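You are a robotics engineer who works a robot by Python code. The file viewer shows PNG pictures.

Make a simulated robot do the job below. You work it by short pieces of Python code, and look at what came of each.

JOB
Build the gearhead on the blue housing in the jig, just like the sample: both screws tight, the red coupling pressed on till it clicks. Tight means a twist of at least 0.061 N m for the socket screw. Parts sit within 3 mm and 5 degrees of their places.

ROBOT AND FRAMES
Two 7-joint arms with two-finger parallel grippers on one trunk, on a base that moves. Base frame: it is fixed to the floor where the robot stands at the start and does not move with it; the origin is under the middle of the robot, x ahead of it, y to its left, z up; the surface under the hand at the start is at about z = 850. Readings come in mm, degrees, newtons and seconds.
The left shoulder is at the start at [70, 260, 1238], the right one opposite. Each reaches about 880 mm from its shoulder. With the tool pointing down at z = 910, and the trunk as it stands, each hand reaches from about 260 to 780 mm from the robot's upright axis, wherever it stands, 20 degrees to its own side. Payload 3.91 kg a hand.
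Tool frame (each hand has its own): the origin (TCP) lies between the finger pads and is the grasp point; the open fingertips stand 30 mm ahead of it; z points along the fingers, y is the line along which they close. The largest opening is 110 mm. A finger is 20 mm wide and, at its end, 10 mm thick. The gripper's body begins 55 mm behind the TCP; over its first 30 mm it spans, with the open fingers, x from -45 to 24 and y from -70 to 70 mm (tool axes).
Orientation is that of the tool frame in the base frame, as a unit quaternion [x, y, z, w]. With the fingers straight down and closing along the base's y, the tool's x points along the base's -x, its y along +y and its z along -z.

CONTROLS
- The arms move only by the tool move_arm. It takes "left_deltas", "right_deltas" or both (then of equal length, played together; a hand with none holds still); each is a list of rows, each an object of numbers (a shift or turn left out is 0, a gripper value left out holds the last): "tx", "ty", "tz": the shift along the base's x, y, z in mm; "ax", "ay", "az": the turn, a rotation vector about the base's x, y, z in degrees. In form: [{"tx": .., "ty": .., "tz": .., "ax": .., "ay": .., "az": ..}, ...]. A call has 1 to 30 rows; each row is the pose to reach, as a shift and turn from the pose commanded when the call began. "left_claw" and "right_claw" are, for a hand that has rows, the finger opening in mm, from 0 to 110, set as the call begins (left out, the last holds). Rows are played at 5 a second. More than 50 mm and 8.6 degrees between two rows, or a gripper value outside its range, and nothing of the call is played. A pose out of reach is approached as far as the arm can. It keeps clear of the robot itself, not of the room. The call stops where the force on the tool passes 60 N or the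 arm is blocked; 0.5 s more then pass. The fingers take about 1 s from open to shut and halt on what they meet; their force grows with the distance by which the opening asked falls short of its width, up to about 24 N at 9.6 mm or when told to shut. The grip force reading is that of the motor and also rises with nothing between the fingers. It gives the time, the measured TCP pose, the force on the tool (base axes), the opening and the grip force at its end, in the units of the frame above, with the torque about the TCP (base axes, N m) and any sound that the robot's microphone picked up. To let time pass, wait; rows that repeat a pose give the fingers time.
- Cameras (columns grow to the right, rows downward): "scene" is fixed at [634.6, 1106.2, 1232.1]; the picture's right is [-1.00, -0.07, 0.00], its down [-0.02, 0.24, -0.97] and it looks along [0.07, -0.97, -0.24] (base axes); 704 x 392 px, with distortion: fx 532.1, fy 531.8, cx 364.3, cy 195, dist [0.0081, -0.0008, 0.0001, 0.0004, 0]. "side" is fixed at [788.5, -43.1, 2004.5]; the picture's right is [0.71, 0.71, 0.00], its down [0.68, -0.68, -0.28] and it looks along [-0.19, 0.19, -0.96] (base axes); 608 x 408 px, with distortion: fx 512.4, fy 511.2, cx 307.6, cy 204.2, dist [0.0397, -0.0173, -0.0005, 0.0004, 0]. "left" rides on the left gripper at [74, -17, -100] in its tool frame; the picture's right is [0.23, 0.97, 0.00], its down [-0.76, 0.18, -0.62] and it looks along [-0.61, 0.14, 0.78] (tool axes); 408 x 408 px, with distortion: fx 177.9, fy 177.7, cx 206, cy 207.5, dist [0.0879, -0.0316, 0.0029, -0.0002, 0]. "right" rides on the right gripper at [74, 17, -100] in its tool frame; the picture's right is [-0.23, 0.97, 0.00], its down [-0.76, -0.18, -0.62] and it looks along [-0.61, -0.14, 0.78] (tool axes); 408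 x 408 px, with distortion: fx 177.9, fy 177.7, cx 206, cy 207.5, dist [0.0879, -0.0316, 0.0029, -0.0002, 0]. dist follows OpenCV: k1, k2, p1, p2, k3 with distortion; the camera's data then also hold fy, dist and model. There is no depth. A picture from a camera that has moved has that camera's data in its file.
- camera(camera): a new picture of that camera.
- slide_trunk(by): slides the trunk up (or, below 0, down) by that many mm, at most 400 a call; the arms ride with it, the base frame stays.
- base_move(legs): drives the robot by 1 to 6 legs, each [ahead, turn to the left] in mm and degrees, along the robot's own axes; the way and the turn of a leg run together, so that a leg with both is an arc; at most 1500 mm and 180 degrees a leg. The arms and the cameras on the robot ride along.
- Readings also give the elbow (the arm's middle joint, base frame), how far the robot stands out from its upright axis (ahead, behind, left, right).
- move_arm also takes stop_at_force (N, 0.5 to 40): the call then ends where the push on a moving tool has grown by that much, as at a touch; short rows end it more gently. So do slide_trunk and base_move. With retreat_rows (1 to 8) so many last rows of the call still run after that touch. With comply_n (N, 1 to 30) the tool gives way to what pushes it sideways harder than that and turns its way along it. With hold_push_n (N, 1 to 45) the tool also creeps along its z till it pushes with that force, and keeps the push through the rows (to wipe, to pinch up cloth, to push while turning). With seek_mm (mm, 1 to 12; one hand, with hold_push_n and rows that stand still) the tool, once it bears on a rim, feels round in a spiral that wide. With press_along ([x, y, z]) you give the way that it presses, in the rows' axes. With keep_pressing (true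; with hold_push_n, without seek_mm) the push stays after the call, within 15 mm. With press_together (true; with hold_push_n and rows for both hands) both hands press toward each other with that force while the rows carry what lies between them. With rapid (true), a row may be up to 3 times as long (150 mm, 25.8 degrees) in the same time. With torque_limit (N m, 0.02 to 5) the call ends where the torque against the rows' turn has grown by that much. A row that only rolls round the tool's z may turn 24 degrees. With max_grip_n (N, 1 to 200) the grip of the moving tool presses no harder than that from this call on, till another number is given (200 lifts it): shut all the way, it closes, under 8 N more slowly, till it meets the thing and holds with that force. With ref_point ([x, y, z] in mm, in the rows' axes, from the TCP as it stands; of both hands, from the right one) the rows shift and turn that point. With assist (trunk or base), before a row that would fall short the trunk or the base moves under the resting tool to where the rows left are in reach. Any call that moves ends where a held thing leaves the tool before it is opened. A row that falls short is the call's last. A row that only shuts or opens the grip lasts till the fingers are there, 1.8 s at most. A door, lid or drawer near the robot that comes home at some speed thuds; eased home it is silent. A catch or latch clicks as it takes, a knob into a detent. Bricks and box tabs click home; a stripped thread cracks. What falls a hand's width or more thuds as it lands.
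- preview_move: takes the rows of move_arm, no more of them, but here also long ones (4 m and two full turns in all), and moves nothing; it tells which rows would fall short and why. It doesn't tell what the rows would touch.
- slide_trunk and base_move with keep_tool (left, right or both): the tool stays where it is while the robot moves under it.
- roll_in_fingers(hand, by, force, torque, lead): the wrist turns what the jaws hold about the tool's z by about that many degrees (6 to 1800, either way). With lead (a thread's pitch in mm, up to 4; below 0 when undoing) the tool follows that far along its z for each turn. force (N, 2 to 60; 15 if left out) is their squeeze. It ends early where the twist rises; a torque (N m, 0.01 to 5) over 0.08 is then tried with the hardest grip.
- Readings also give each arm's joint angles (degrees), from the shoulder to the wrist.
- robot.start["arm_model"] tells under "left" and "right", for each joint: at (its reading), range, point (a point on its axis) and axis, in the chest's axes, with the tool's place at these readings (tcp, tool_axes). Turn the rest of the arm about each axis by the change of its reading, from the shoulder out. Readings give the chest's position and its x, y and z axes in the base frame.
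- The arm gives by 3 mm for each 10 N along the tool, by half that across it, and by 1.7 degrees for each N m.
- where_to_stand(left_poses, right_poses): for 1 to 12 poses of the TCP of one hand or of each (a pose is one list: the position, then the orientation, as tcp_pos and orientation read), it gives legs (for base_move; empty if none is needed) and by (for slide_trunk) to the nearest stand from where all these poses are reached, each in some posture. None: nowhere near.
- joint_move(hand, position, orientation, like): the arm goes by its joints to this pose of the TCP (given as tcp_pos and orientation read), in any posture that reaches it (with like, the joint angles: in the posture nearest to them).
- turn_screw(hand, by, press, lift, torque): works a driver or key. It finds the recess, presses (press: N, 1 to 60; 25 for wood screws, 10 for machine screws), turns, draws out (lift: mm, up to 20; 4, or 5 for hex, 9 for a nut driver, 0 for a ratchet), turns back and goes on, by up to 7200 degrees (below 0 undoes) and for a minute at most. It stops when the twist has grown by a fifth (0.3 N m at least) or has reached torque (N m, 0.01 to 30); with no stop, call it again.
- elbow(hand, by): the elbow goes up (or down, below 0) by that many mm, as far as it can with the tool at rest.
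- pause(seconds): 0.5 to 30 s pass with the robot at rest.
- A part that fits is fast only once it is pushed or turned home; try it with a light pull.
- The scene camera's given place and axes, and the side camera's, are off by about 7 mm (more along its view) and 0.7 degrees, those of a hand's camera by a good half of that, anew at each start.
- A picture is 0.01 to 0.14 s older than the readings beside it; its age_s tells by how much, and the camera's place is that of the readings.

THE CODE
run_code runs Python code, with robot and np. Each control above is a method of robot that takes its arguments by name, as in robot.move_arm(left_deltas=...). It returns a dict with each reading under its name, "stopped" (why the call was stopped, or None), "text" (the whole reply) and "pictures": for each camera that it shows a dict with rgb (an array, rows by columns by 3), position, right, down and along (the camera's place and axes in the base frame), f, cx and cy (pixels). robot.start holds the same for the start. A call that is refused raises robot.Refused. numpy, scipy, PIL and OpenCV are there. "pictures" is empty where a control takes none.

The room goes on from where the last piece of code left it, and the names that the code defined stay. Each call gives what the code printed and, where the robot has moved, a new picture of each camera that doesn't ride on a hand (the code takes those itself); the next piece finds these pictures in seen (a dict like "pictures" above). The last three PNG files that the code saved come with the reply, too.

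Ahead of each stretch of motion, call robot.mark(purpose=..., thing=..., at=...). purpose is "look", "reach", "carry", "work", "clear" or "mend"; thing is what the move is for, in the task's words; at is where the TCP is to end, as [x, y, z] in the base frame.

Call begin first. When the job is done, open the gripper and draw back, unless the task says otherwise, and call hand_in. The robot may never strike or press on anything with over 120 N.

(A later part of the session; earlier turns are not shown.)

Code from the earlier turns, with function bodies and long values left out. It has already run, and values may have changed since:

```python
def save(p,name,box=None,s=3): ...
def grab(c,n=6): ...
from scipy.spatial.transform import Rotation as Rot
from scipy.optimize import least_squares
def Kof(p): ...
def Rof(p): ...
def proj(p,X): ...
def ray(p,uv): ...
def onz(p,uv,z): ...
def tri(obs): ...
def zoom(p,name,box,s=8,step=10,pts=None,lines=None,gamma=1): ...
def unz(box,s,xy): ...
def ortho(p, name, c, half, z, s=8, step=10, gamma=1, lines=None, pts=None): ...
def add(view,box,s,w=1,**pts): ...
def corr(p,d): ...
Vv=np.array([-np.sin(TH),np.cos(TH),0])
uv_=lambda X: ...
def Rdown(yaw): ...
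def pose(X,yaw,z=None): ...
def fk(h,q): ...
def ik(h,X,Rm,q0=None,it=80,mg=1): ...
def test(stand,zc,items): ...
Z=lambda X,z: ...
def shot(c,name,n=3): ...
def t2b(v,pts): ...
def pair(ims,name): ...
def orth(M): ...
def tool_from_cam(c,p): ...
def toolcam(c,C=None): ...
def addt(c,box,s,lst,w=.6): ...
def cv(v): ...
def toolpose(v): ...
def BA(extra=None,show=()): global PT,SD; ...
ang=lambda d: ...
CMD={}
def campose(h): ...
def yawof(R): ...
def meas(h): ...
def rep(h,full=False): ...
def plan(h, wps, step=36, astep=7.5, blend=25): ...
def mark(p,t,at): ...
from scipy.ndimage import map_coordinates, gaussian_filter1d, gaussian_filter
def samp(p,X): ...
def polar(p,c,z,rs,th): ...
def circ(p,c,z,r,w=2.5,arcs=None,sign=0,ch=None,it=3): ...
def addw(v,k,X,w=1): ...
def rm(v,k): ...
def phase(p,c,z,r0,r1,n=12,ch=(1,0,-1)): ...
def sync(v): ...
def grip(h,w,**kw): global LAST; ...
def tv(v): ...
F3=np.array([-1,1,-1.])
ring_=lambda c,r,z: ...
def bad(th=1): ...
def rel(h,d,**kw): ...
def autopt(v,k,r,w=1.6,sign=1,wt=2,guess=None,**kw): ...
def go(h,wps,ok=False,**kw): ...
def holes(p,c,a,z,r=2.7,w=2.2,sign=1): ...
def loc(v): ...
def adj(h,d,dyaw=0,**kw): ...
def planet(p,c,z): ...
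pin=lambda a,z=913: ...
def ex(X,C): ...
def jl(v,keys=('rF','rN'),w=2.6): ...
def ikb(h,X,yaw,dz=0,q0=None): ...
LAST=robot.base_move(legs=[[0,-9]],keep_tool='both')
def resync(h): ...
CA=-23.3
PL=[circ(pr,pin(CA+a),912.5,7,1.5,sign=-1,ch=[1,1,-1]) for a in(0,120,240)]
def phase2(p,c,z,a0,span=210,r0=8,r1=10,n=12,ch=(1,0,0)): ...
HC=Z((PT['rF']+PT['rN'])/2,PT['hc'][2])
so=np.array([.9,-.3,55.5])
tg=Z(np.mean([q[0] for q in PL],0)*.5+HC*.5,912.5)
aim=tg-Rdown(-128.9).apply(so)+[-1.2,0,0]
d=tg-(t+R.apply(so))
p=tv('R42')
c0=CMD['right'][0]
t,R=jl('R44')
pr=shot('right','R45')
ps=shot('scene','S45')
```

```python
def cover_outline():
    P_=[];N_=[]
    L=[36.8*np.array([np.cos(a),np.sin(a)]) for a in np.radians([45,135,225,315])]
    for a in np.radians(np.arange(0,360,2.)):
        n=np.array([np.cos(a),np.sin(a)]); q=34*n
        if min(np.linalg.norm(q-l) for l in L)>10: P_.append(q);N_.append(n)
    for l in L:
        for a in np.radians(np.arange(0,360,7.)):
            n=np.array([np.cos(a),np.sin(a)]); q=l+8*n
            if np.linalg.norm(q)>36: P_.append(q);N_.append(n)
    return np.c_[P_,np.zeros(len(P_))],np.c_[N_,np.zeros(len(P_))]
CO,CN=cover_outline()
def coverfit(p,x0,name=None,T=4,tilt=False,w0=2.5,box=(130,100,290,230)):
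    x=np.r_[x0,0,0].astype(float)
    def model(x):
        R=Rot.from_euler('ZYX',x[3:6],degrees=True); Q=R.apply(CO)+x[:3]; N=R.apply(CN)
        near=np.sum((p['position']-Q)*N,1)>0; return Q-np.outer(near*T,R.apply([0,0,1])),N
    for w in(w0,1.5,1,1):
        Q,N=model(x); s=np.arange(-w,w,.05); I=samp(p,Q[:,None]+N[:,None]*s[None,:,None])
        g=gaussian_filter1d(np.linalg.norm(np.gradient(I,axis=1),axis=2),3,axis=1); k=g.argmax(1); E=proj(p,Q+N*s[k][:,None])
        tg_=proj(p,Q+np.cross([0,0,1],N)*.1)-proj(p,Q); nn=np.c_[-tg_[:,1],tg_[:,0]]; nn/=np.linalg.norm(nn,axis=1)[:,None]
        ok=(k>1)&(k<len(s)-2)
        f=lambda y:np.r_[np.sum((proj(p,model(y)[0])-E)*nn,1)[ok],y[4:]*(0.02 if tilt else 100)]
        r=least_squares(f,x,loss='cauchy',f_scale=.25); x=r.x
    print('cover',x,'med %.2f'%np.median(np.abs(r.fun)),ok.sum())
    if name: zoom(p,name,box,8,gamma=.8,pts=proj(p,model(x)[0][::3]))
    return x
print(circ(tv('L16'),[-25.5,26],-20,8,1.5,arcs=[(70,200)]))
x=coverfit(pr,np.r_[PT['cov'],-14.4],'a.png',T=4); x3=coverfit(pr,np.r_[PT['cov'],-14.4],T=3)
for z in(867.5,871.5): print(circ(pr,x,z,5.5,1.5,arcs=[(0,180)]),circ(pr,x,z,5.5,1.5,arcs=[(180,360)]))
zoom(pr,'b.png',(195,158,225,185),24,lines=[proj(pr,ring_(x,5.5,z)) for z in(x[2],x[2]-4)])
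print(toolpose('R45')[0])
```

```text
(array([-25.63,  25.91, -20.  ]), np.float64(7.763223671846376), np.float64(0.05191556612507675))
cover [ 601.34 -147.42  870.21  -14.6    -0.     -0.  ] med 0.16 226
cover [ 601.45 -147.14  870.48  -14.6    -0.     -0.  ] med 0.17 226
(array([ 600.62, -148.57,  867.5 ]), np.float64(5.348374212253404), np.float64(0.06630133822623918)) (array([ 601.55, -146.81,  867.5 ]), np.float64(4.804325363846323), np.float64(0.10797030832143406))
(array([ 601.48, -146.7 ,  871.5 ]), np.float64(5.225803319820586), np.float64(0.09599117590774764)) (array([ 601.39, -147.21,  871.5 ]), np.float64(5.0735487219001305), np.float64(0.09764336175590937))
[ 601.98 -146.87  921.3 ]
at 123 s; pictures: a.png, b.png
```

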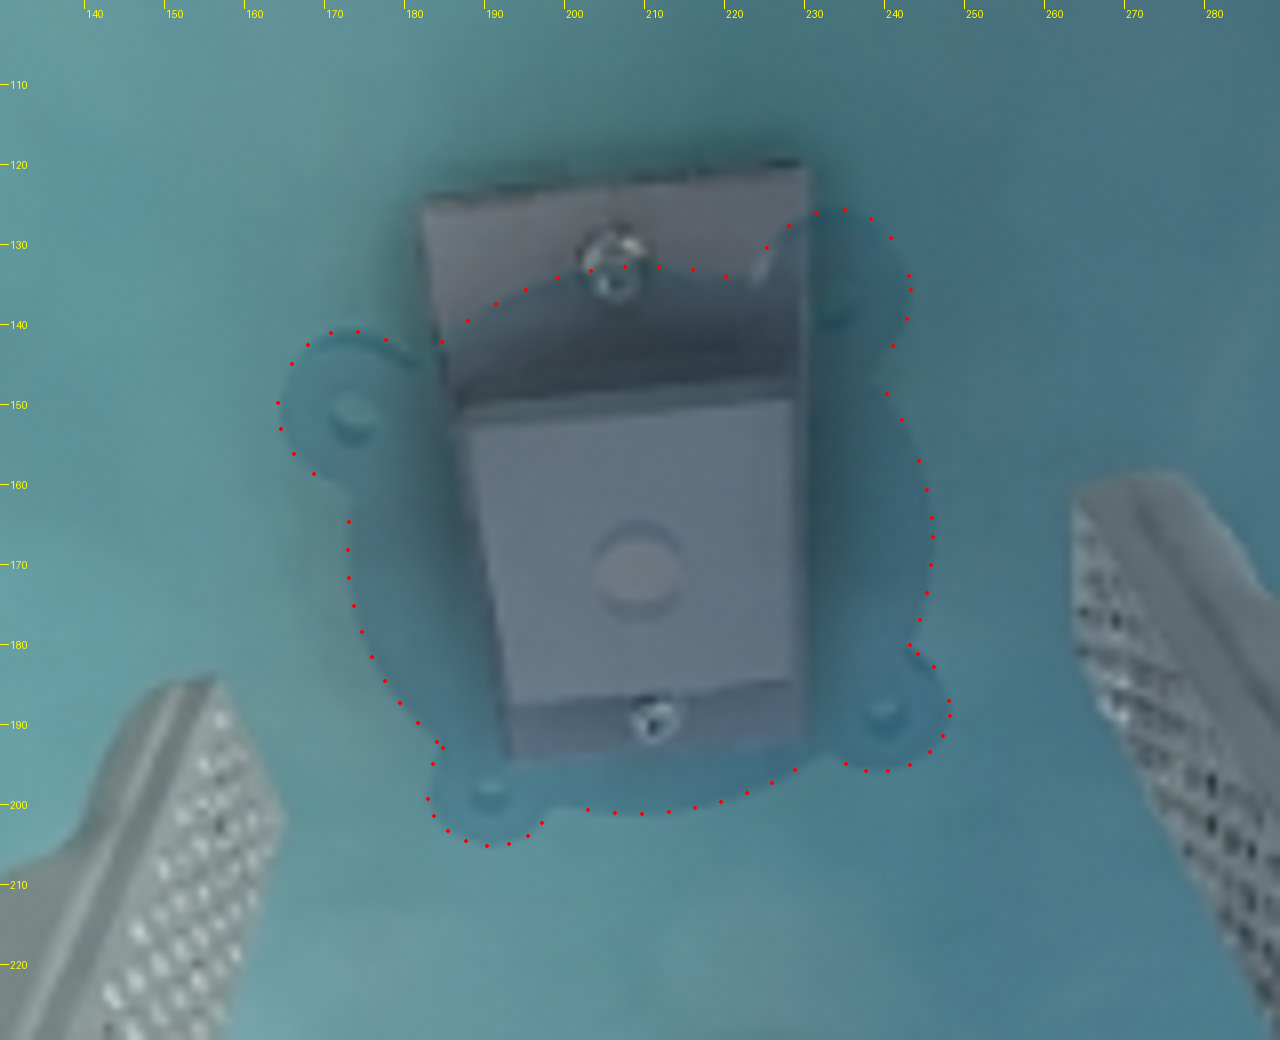

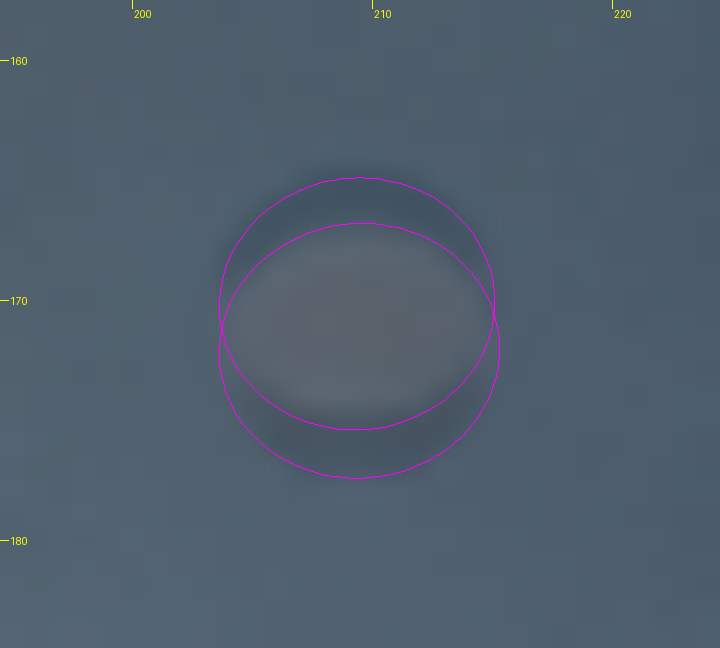

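```python
t,R=toolpose('R45'); d=np.array([601.4,-147.1,896.5])-t
adj('right',d,-.25,step=6,stop_at_force=6,claw=78)
pr=shot('right','R46'); x=coverfit(tv('R46'),[0,0,-26,0]); assert np.linalg.norm(x[:2])<2.5 and -28.5<x[2]<-23.5
grip('right',0,max_grip_n=20); assert 64<LAST['right_grip_width']<70
pr=shot('right','R47'); x=coverfit(tv('R47'),x[:4],'b.png',tilt=True,box=(140,110,280,230))
co=x[:3]*F3; aim=HC-Rdown(-112.5).apply(co)+[-1.3,0,0]
mark('carry','clear cover',Z(HC,946))
go('right',[(Z(CMD['right'][0],975),None),([585,-40,1010],-109),(Z(aim,1008),-112.5-x[3]),(Z(aim,994),-112.5-x[3])],blend=18,step=30)
rel('right',[0,0,-13],step=5,stop_at_force=4)
pr=shot('right','R48'); x=coverfit(tv('R48'),x[:4],tilt=True)
zoom(pr,'a.png',(130,60,290,230),7,gamma=.8,pts=proj(pr,[PT[k] for k in('d1t','d2t','jp1','jp2','jb1','jb2','js','rF','rN')]+[Z(HC,944.5)]))
```

```text
cmd [ 600.97 -148.04  897.2 ] [-104.65    0.      0.  ] | cam [ 602.35 -147.91  898.31] [-104.3    -0.25    0.03] | tcp [ 602.6 -147.2  895.9] [-104.38   -0.16    0.02]
  t 124.7 F [0.0, -0.2, -0.2] None T [-0.03, 0.0, 0.01] w 77.7 gf 0.0 q [98.8, 12.2, -124.3, 89.8, -57.7, 8.7, -120.0] stopped: None
  > right joints allow a turn about the tool's z of: [300.0, -60.0]
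  > stops so far: 1, the hardest at 82 N
cover [  1.3   -0.33 -27.    -0.3   -0.     0.  ] med 0.15 226
cmd [ 600.97 -148.04  897.2 ] [-104.65    0.      0.  ] | cam [ 602.14 -148.    897.93] [-104.31   -0.25   -0.02] | tcp [ 602.3 -147.2  895.5] [-104.38   -0.09   -0.07]
  t 125.8 F [-0.3, 0.3, 1.3] [0.34, 0.08, 0.26] T [0.02, 0.01, 0.01] w 67.6 gf 18.7 q [98.8, 12.2, -124.3, 89.8, -57.7, 8.7, -120.0] stopped: None
  > right joints allow a turn about the tool's z of: [300.0, -60.0]
  > stops so far: 1, the hardest at 82 N
cover [  1.55  -0.4  -26.83  -0.26  -0.27   0.18] med 0.18 227
cmd [569.29  61.57 994.  ] [-112.24    0.      0.  ] | cam [568.79  60.94 994.29] [-112.39   -0.08   -0.29] | tcp [569.3  61.9 994.8] [-112.33   -0.03   -0.16]
  t 128.7 F [-0.3, -0.2, 0.2] None T [0.06, 0.02, 0.0] w 67.6 gf 19.1 q [107.3, -4.9, -107.7, 107.6, -66.6, 11.0, -77.5] stopped: None
  > right joints allow a turn about the tool's z of: [250.0, -100.0]
  > stops so far: 1, the hardest at 82 N
cmd [569.29  61.57 981.  ] [-112.24    0.      0.  ] | cam [570.71  61.22 981.03] [-112.25   -0.05   -0.2 ] | tcp [570.9  61.1 980.6] [-112.33   -0.03   -0.16]
  t 129.9 F [-0.2, 0.6, -0.5] None T [-0.01, -0.01, 0.0] w 67.6 gf 18.5 q [105.8, -5.2, -108.9, 106.9, -66.1, 9.6, -78.0] stopped: None
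  > right joints allow a turn about the tool's z of: [250.0, -100.0]
  > stops so far: 1, the hardest at 82 N
cover [  1.56  -0.46 -26.92  -0.07  -0.36   0.31] med 0.16 205
at 130 s; pictures: scene, side, b.png, a.png
```

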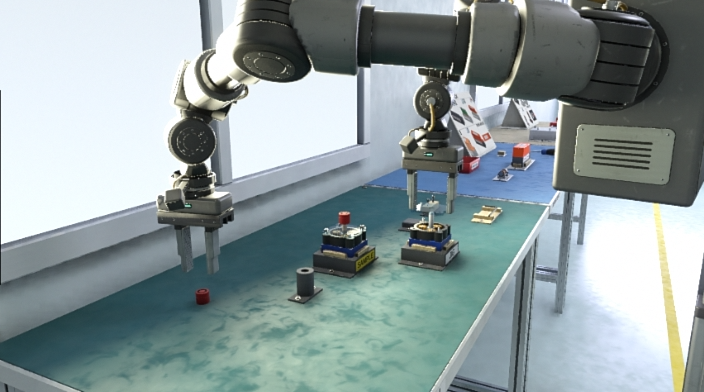

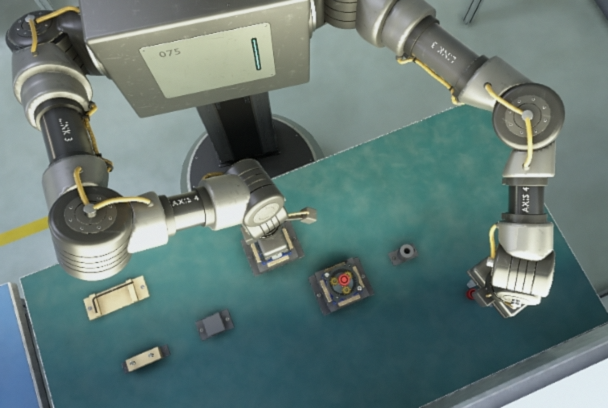

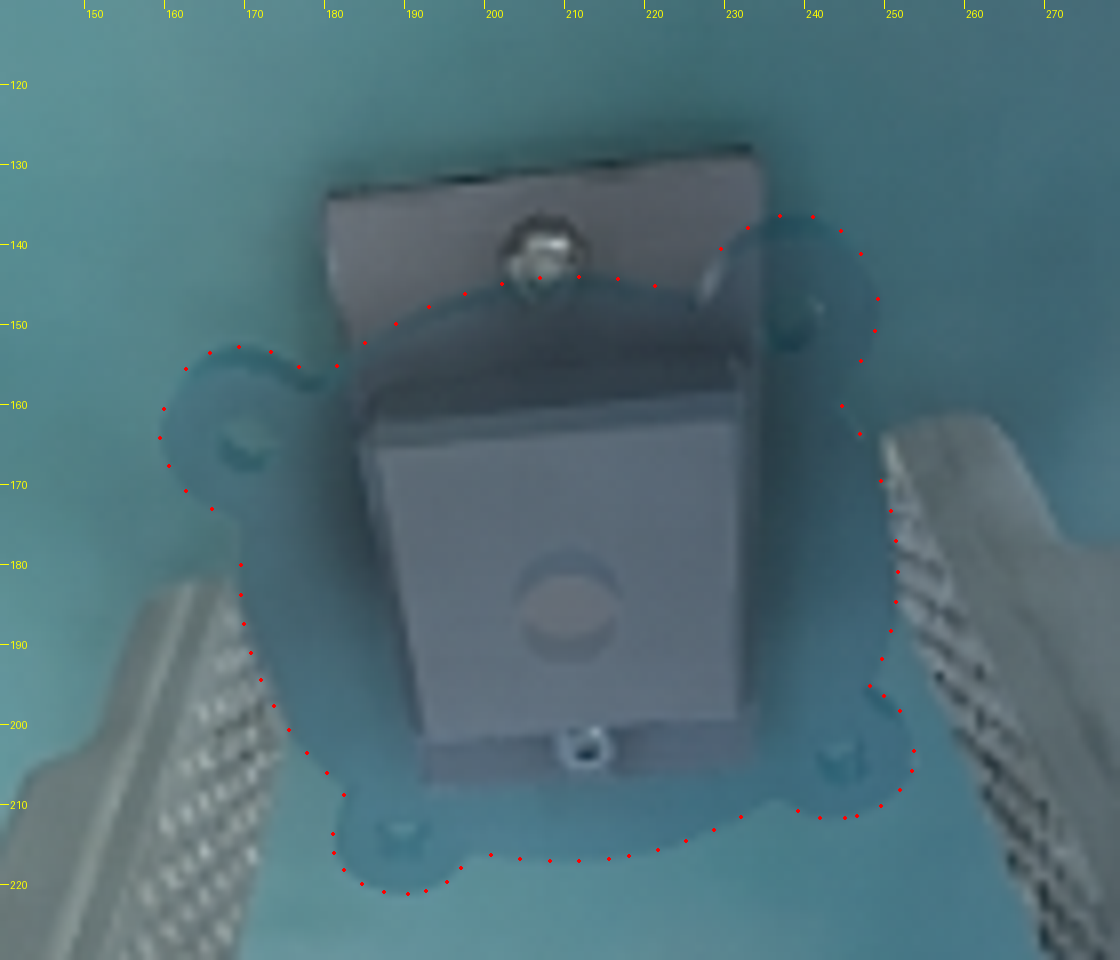

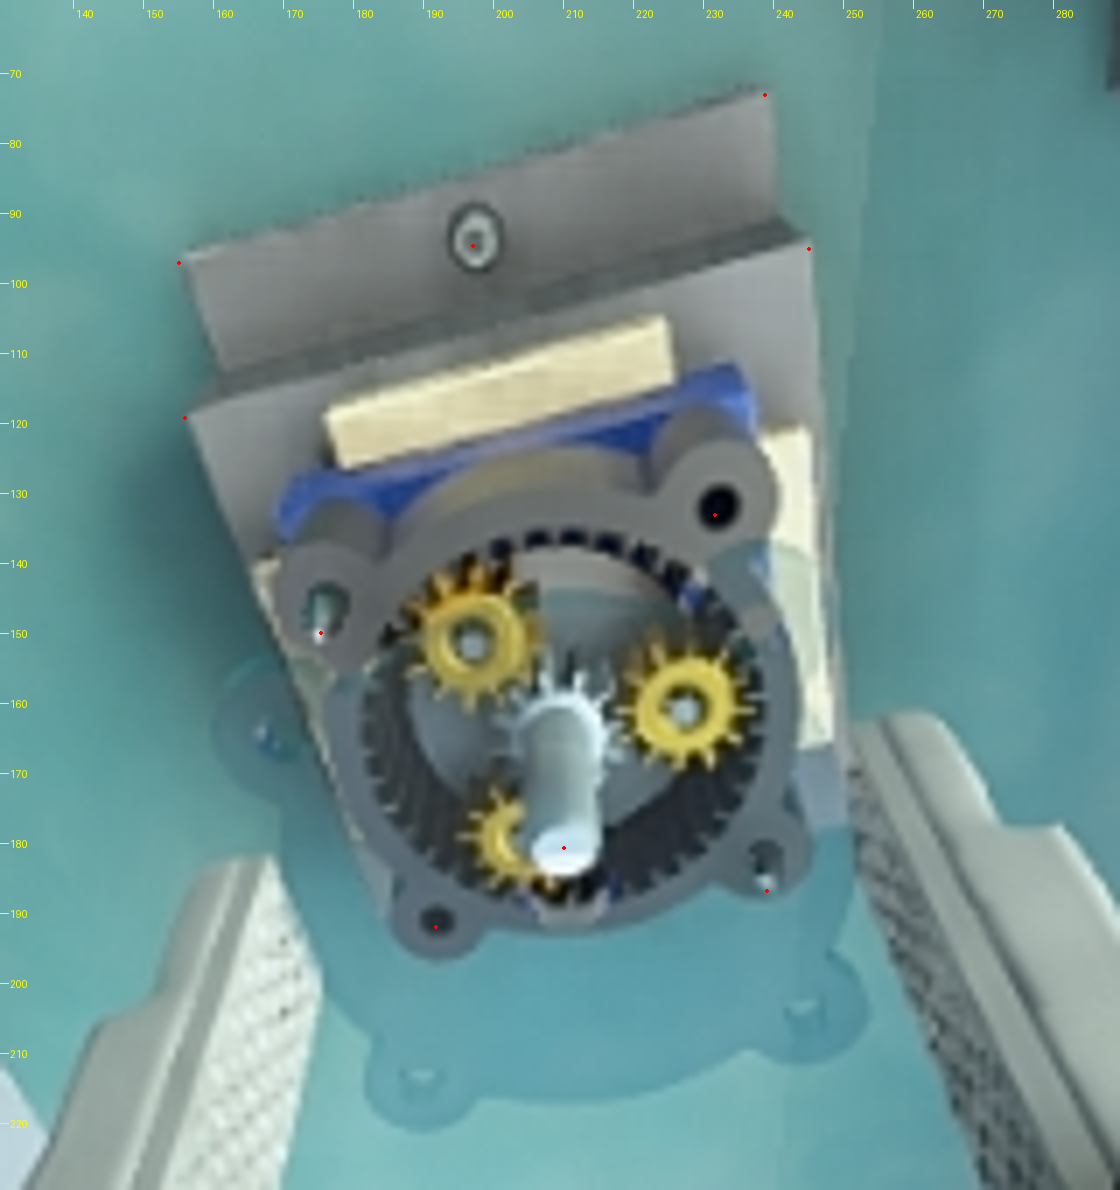

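```python
add('R48',(130,60),7,jp1=(183,256),jp2=(769,88),jb1=(187,414),jb2=(811,241),js=(475,238))
t,R=jl('R48'); pr=cv('R48')
st=onz(pr,unz((130,60),7,(563,851)),945.5); co=np.array([-1.55,-.4,31]); c=t+R.apply(co); print(st,HC,c)
tg=Z((st+HC)/2,945.5); d=tg-c; print(d); d2=HC-c; c0=CMD['right'][0]
go('right',[(c0+Z(d,-2.5),None),(c0+Z(d,-10),None),(c0+Z(d2,-22),-112.4)],step=2.2,blend=0,stop_at_force=3,ok=True)
pr=shot('right','R49'); t,R=jl('R49'); pr=cv('R49'); x=coverfit(tv('R49'),[1.55,-.4,-26.9,-.15],tilt=True); print(HC-(t+R.apply(co)))
zoom(pr,'a.png',(130,60,290,230),7,gamma=.8,pts=proj(pr,[PT[k] for k in('d1t','d2t','jp1','jp2','jb1','jb2','js','rF','rN')]))
```

```text
R48 rF [604.46  74.79 915.12] r 2.70 e 0.05
R48 rN [536.55  46.87 915.18] r 2.76 e 0.05
loc R48 [569.99  60.89 981.47] [-112.24   -0.09   -0.22] cost 2.1
[568.77  59.94 945.5 ] [569.63  60.28 895.64] [568.9   59.61 950.47]
[ 0.29  0.51 -4.97]
cmd [570.01  62.24 959.  ] [-112.4    0.     0. ] | cam [571.28  63.98 959.24] [-112.24   -0.16   -0.11] | tcp [569.7  63.8 957.9] [-112.33   -0.03   -0.16]
  t 132.7 F [-0.2, 0.3, -0.5] None T [-0.01, -0.02, 0.02] w 67.6 gf 19.3 q [103.3, -6.0, -110.6, 105.8, -65.4, 7.0, -78.5] stopped: None
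  > right joints allow a turn about the tool's z of: [250.0, -100.0]
  > stops so far: 1, the hardest at 82 N
R49 rF [604.51  74.88 915.12] r 2.76 e 0.05
R49 rN [536.21  46.73 915.18] r 2.76 e 0.10
loc R49 [570.42  63.26 958.8 ] [-112.22   -0.18   -0.12] cost 0.6
cover [  1.46  -0.44 -26.64  -0.19  -0.03   0.19] med 0.17 203
[  0.26  -1.63 -32.17]
at 133 s; pictures: scene, side, a.png
```

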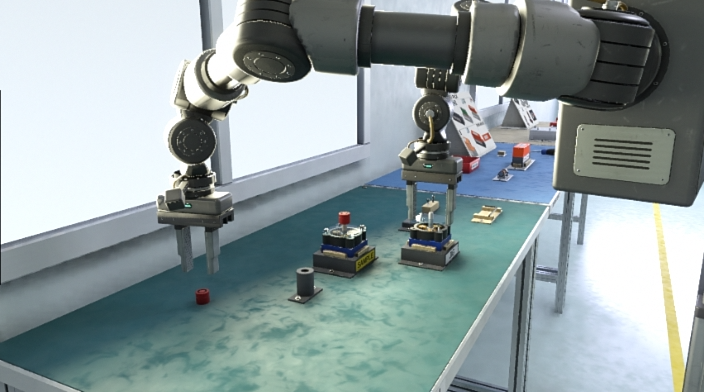

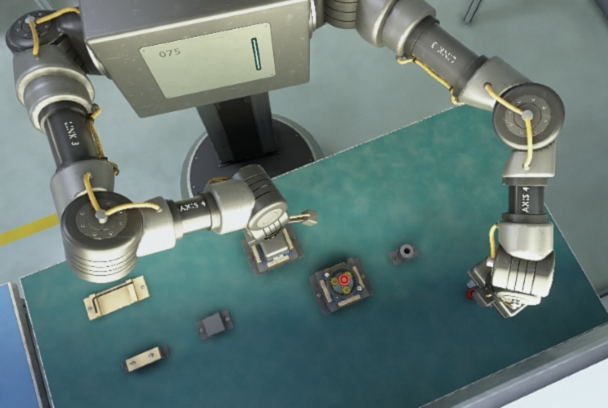

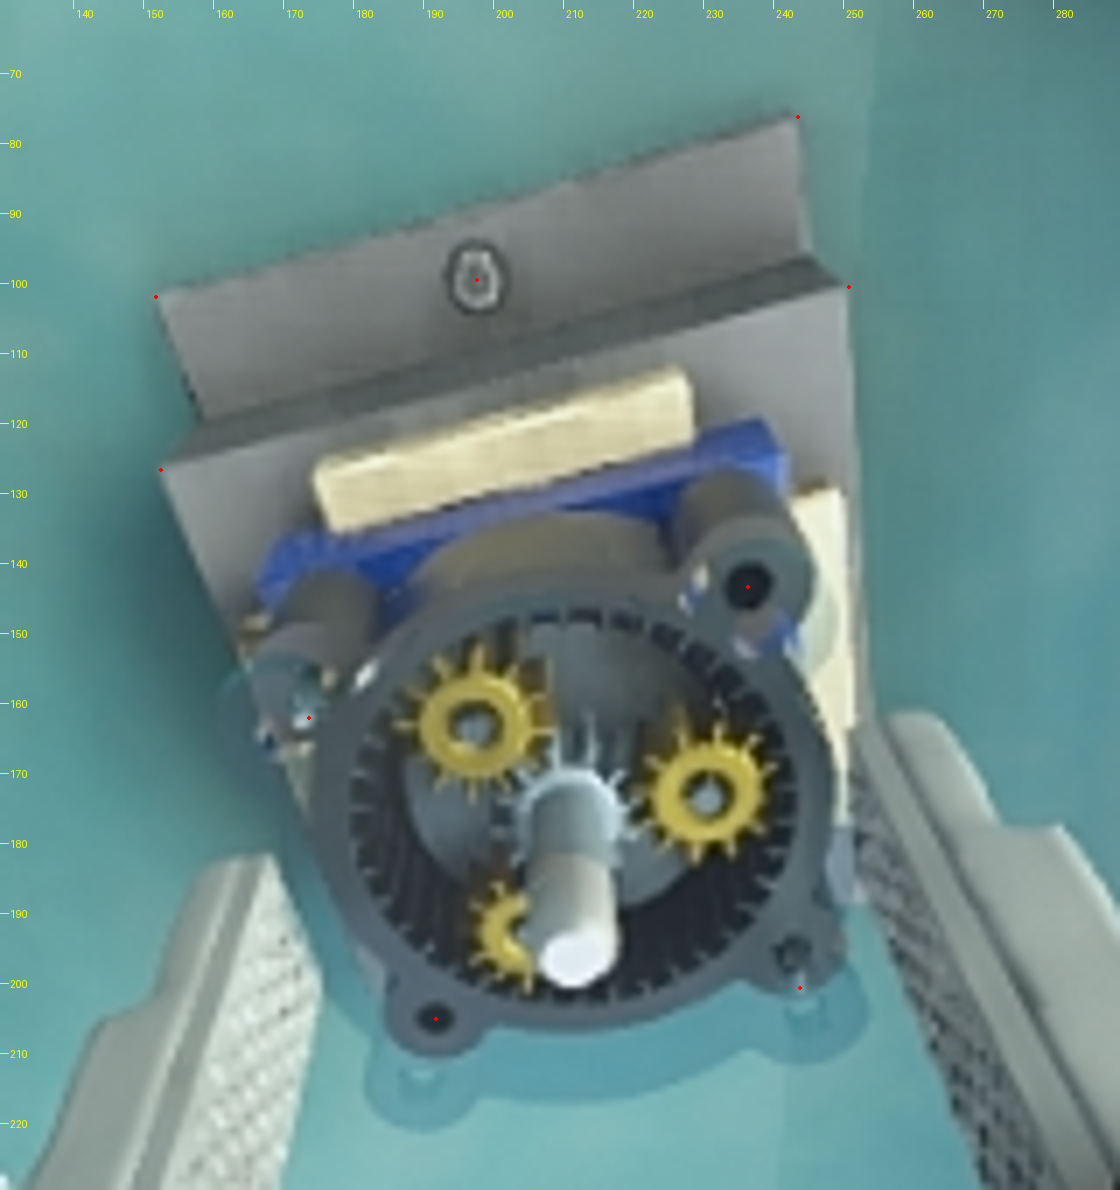

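```python
d=HC-(t+R.apply(co)); adj('right',Z(d,-2),-.1)
pr=shot('right','R50'); t,R=jl('R50'); d=HC-(t+R.apply(co)); print(d); assert np.linalg.norm(d[:2])<1.2
c0=CMD['right'][0]
go('right',[(c0+Z(d*.7,-1),None),(c0+Z(d*.7,944.5-t[2]),None)],step=2,blend=0,stop_at_force=4,ok=True)
pr=shot('right','R51'); t,R=jl('R51'); pr=cv('R51'); x=coverfit(tv('R51'),[1.55,-.4,-26.9,-.15],tilt=True,w0=1.2); print(HC-(t+R.apply(co)))
zoom(pr,'a.png',(130,60,290,230),7,gamma=.8,pts=proj(pr,[PT[k] for k in('jp1','jp2','jb1','jb2','js','rF','rN')]))
ps=shot('scene','S51'); zoom(ps,'c.png',(400,200,460,255),16)
```

```text
cmd [570.27  60.61 957.  ] [-112.5    0.     0. ] | cam [570.42  61.26 958.15] [-112.3    -0.14   -0.25] | tcp [570.   61.6 956.8] [-112.33   -0.03   -0.16]
  t 133.4 F [-0.5, 0.5, 0.7] None T [0.0, 0.01, 0.04] w 67.6 gf 19.1 q [103.1, -5.8, -110.8, 105.7, -65.3, 6.9, -78.9] stopped: None
  > right joints allow a turn about the tool's z of: [250.0, -100.0]
  > stops so far: 1, the hardest at 82 N
R50 rF [602.84  74.21 915.12] r 2.82 e 0.06
R50 rN [534.47  45.95 915.18] r 2.79 e 0.09
loc R50 [571.17  61.16 957.51] [-112.28   -0.12   -0.23] cost 0.3
[ -0.45   0.42 -30.88]
cmd [569.33  62.16 948.05] [-112.43   -0.15   -0.17] | cam [568.39  60.87 948.35] [-112.43   -0.15   -0.17] | tcp [569.8  62.8 947.9] [-112.33   -0.03   -0.16]
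  t 135.6 F [0.7, -0.3, 0.5] None T [-0.01, -0.05, -0.02] w 67.6 gf 18.6 q [102.1, -6.0, -111.5, 105.5, -65.0, 5.8, -79.0] stopped: stopped in row 8 (right hand): the force on the tool changed by as much as was asked; the commanded pose now lies on the row's line, as far along as the tool got
  > right joints allow a turn about the tool's z of: [250.0, -100.0]
  > stops so far: 1, the hardest at 82 N
  > stopped in row 8 (right hand): the force on the tool changed by as much as was asked; the commanded pose now lies on the row's line, as far along as the tool got
R51 rF [602.03  73.64 915.12] r 2.74 e 0.06
R51 rN [533.83  45.61 915.18] r 2.71 e 0.05
loc R51 [569.99  61.4  948.07] [-112.36   -0.14   -0.16] cost 1.2
cover [  1.31  -0.48 -26.79   0.05  -0.64   0.46] med 0.19 185
[  0.71   0.2  -21.44]
at 136 s; pictures: scene, side, a.png, c.png
```

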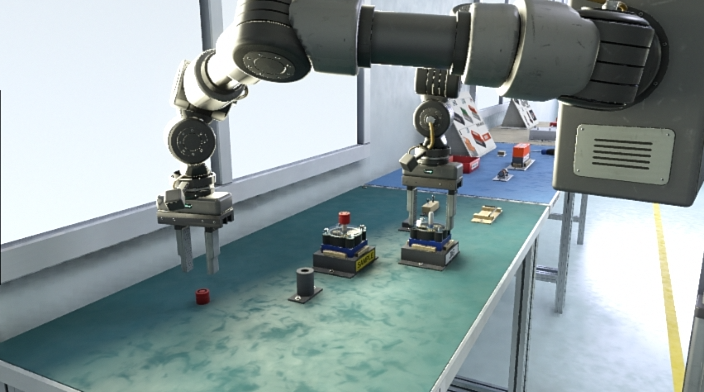

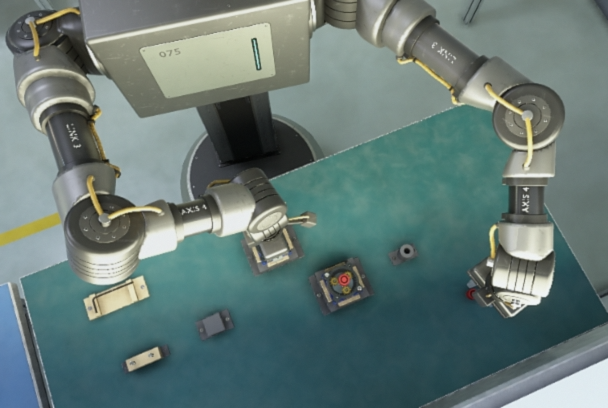

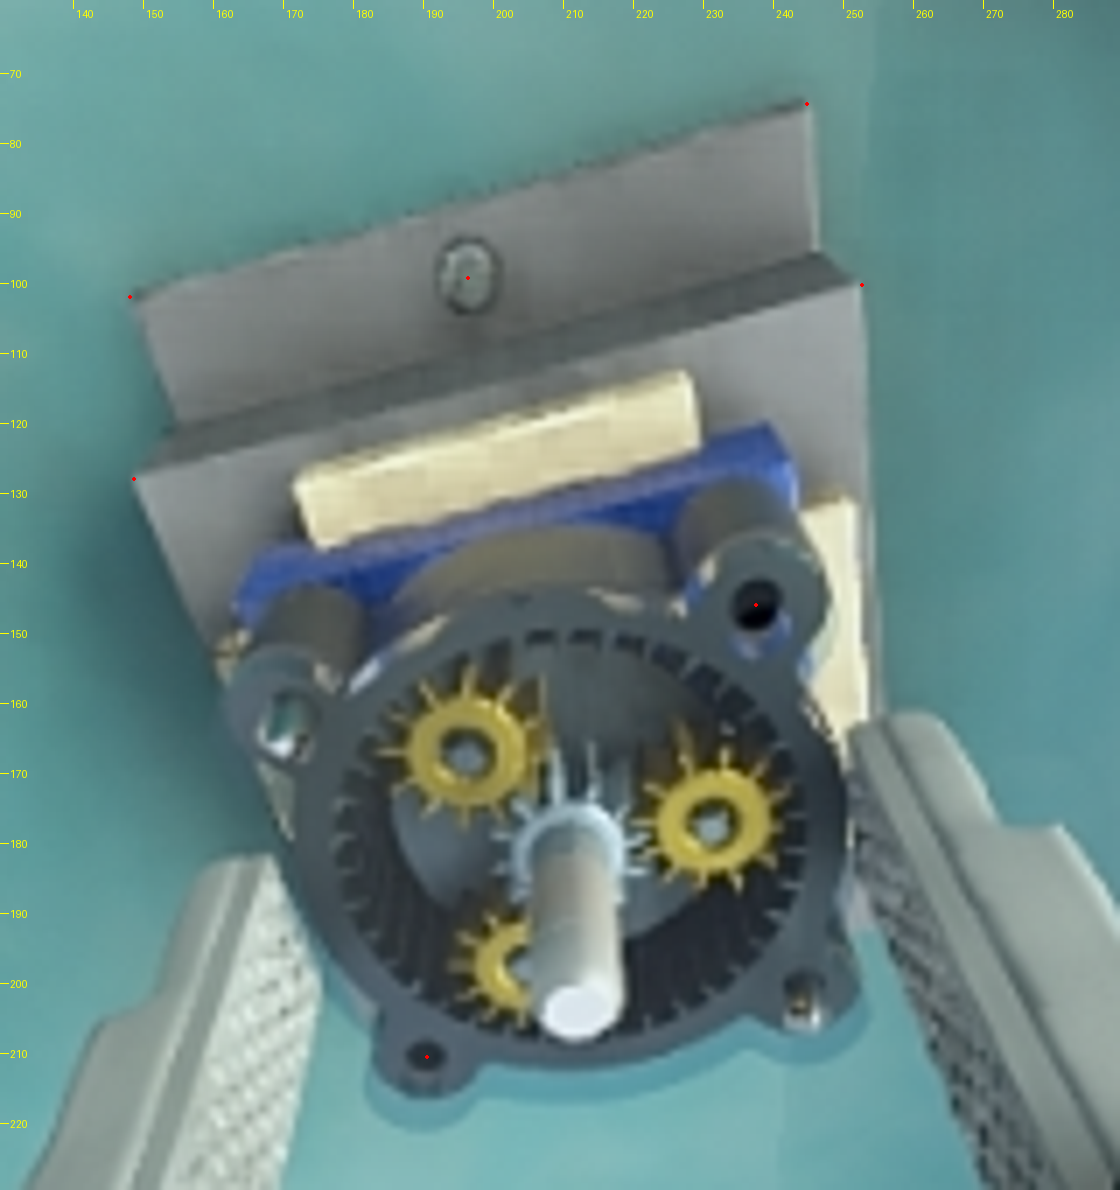

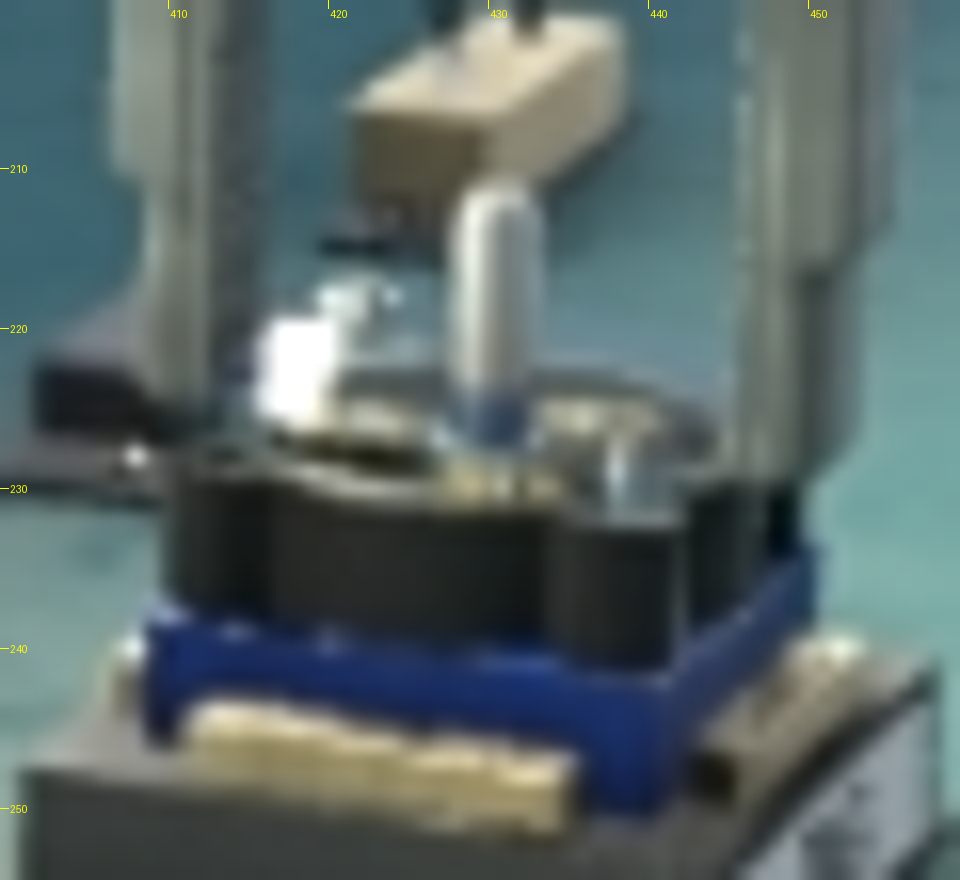

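```python
CMD['right'][1]=Rdown(-112.5)
mark('clear','clear cover',Z(HC,992))
rel('right',[0,0,44],claw=78,pre=2,step=24)
pr=shot('right','R52'); t,R=jl('R52'); pr=cv('R52')
x=coverfit(pr,np.r_[Z(HC,919.1),-22.5],tilt=True,w0=1.2)
zoom(pr,'a.png',(155,100,265,200),9,gamma=.8,lines=[proj(pr,ring_(HC,34,919.1))])
ps=shot('scene','S52')
pair([zoom(ps,None,(403,205,455,252),14,lines=[proj(ps,ring_(HC,34,919.1))],gamma=.7),zoom(ps,None,(317,210,372,260),14,lines=[proj(ps,ring_(PT['scpl'],34,919.1))],gamma=.7)],'b.png')
zb=PT['bk1'][2]; print(PT['s1'],PT['s2'],[PT['bk%d'%i] for i in(1,2,3,4)])
bc=np.mean([PT['bk%d'%i] for i in(1,2,3,4)],0); print(bc,bc+20*Vv,bc-20*Vv)
pair([ortho(cv('R34'),None,PT[k],12,z,15,step=5,lines=[ring_(PT[k],r_,z)]) for k in('s2','s1') for z,r_ in((zb,3.25),(PT[k][2],4.25))],'c.png')
```

```text
cmd [569.33  62.16 992.05] [-112.5    0.     0. ] | cam [569.97  61.94 992.25] [-112.23    0.04   -0.02] | tcp [569.5  62.2 992.2] [-112.43    0.      0.  ]
  t 137.2 F [-0.4, 0.1, 0.4] None T [-0.01, 0.01, -0.01] w 77.6 gf 0.1 q [106.8, -4.9, -107.6, 107.3, -67.0, 10.5, -77.8] stopped: None
  > right joints allow a turn about the tool's z of: [250.0, -100.0]
  > stops so far: 1, the hardest at 82 N
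R52 rF [603.35  74.27 915.12] r 2.64 e 0.07
R52 rN [535.52  46.31 915.18] r 2.60 e 0.09
loc R52 [570.28  62.12 992.68] [-112.2     0.04   -0.03] cost 0.2
cover [569.08  59.88 919.22 -22.65   0.22  -1.32] med 0.17 210
[ 542.34 -317.81  887.31] [ 557.63 -280.94  887.29] [array([ 552.22, -262.32,  870.58]), array([ 525.56, -327.  ,  870.62]), array([ 547.82, -336.05,  870.58]), array([ 574.48, -271.55,  870.59])]
[ 550.02 -299.23  870.59] [ 557.64 -280.74  870.59] [ 542.4  -317.72  870.59]
at 137 s; pictures: scene, side, a.png, b.png, c.png
```

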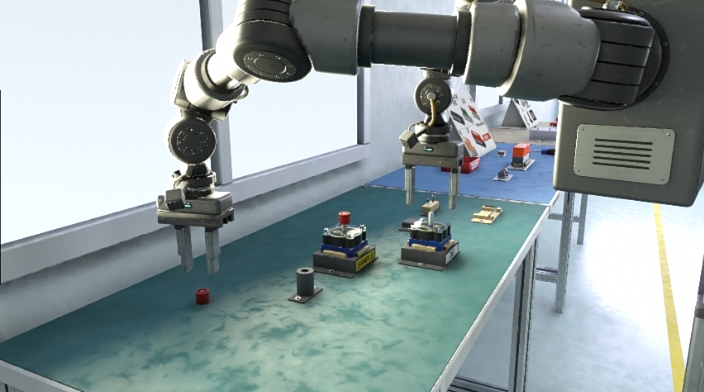

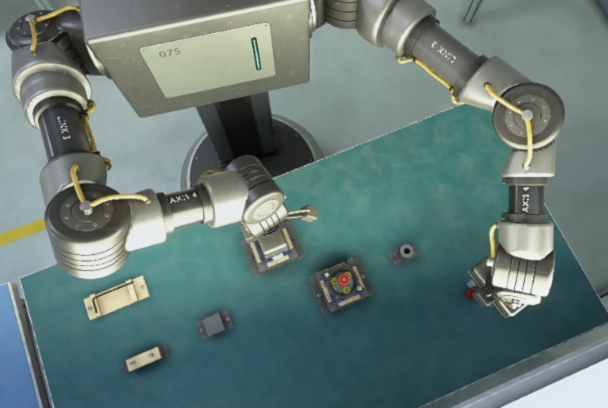

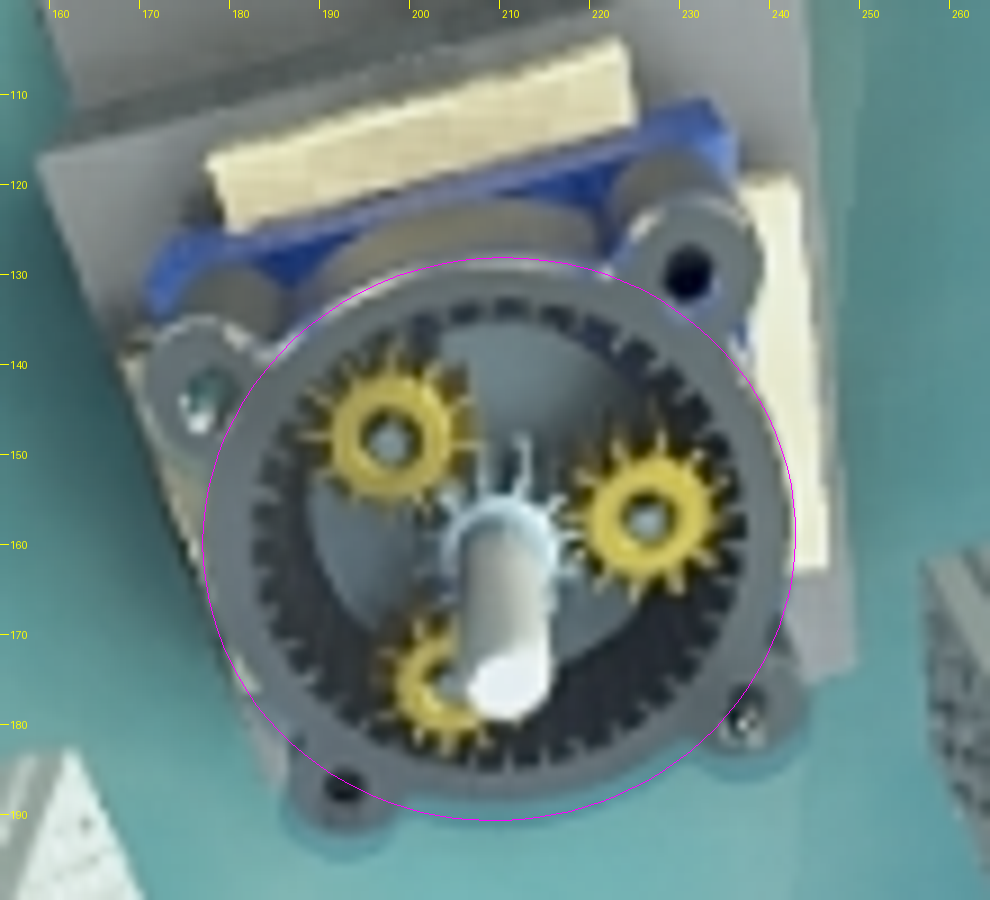

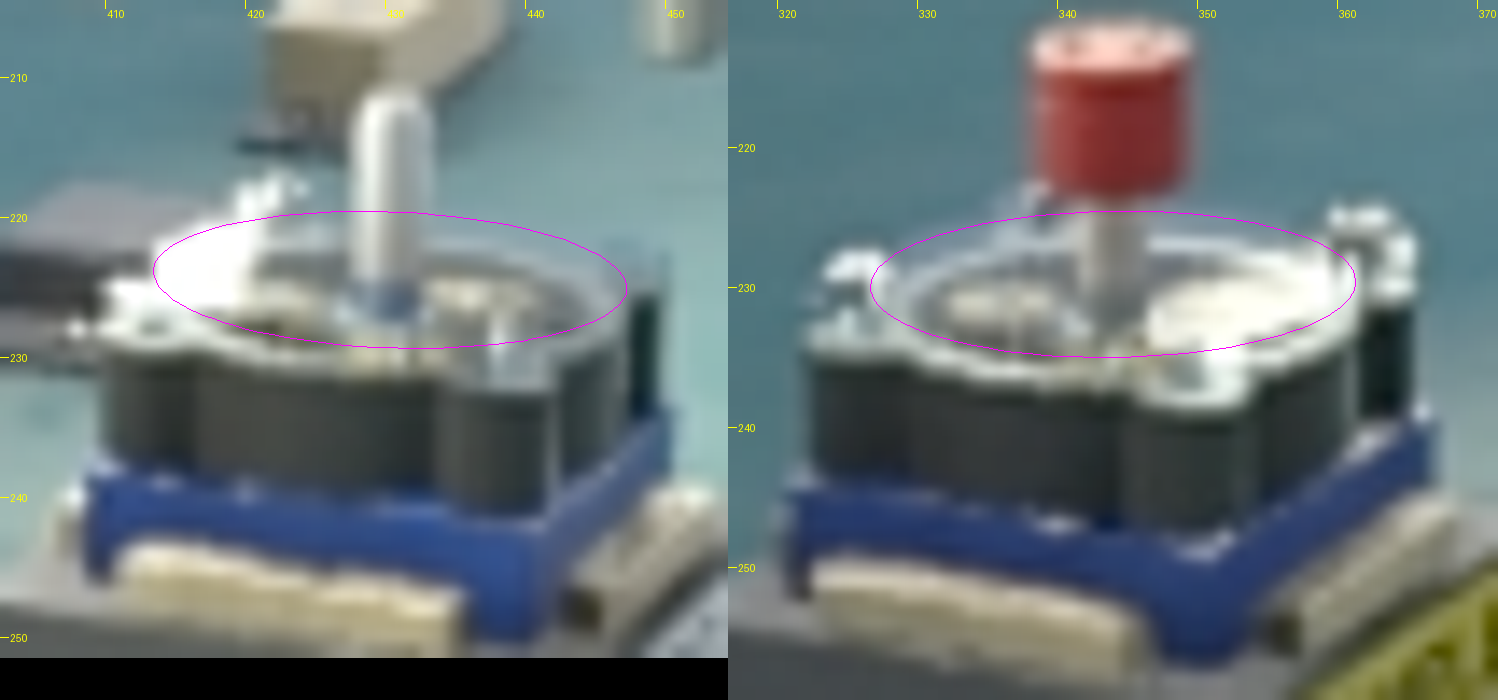

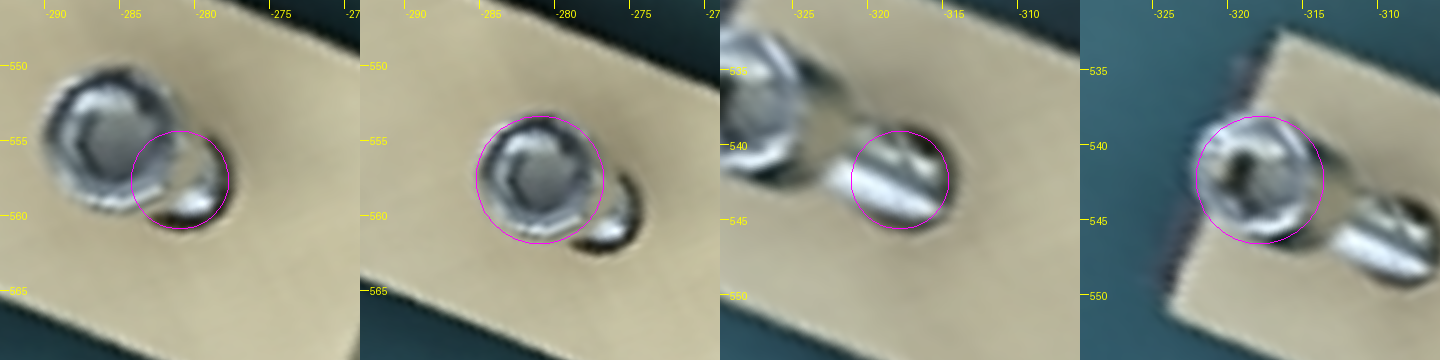

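```python
mark('reach','socket screw',Z(PT['s2'],914))
go('right',[([562,-180,990],-160),(Z(PT['s2'],965),-180),(Z(PT['s2'],948),-180)],blend=20,claw=20)
rel('right',[-.8,0,-18],step=6,stop_at_force=6)
pr=shot('right','R53'); zoom(pr,'b.png',(150,130,290,230),9,pts=proj(pr,[PT[k] for k in('s1','s2','bk1','bk2','bk3','bk4','bs')]))
```

```text
cmd [ 557.63 -280.94  948.  ] [-180.    0.    0.] | cam [ 558.46 -282.83  949.81] [-179.81   -0.28   -0.16] | tcp [ 557.5 -283.   949. ] [-179.89   -0.23   -0.11]
  t 140.1 F [0.5, -0.5, -0.9] None T [-0.03, 0.01, 0.0] w 21.7 gf 0.1 q [100.8, 29.5, -117.7, 86.0, -68.3, 11.1, -65.6] stopped: None
  > right joints allow a turn about the tool's z of: [240.0, -110.0]
  > stops so far: 1, the hardest at 82 N
cmd [ 556.83 -280.94  930.  ] [-180.    0.    0.] | cam [ 558.17 -283.7   930.08] [-179.72   -0.14   -0.01] | tcp [ 557.2 -283.1  930.5] [-179.89   -0.23   -0.11]
  t 141.5 F [0.1, 0.6, 0.1] None T [-0.02, -0.01, 0.01] w 21.7 gf 0.1 q [98.8, 29.2, -118.1, 85.1, -66.9, 9.7, -66.0] stopped: None
  > right joints allow a turn about the tool's z of: [240.0, -110.0]
  > stops so far: 1, the hardest at 82 N
at 142 s; pictures: scene, side, b.png
```

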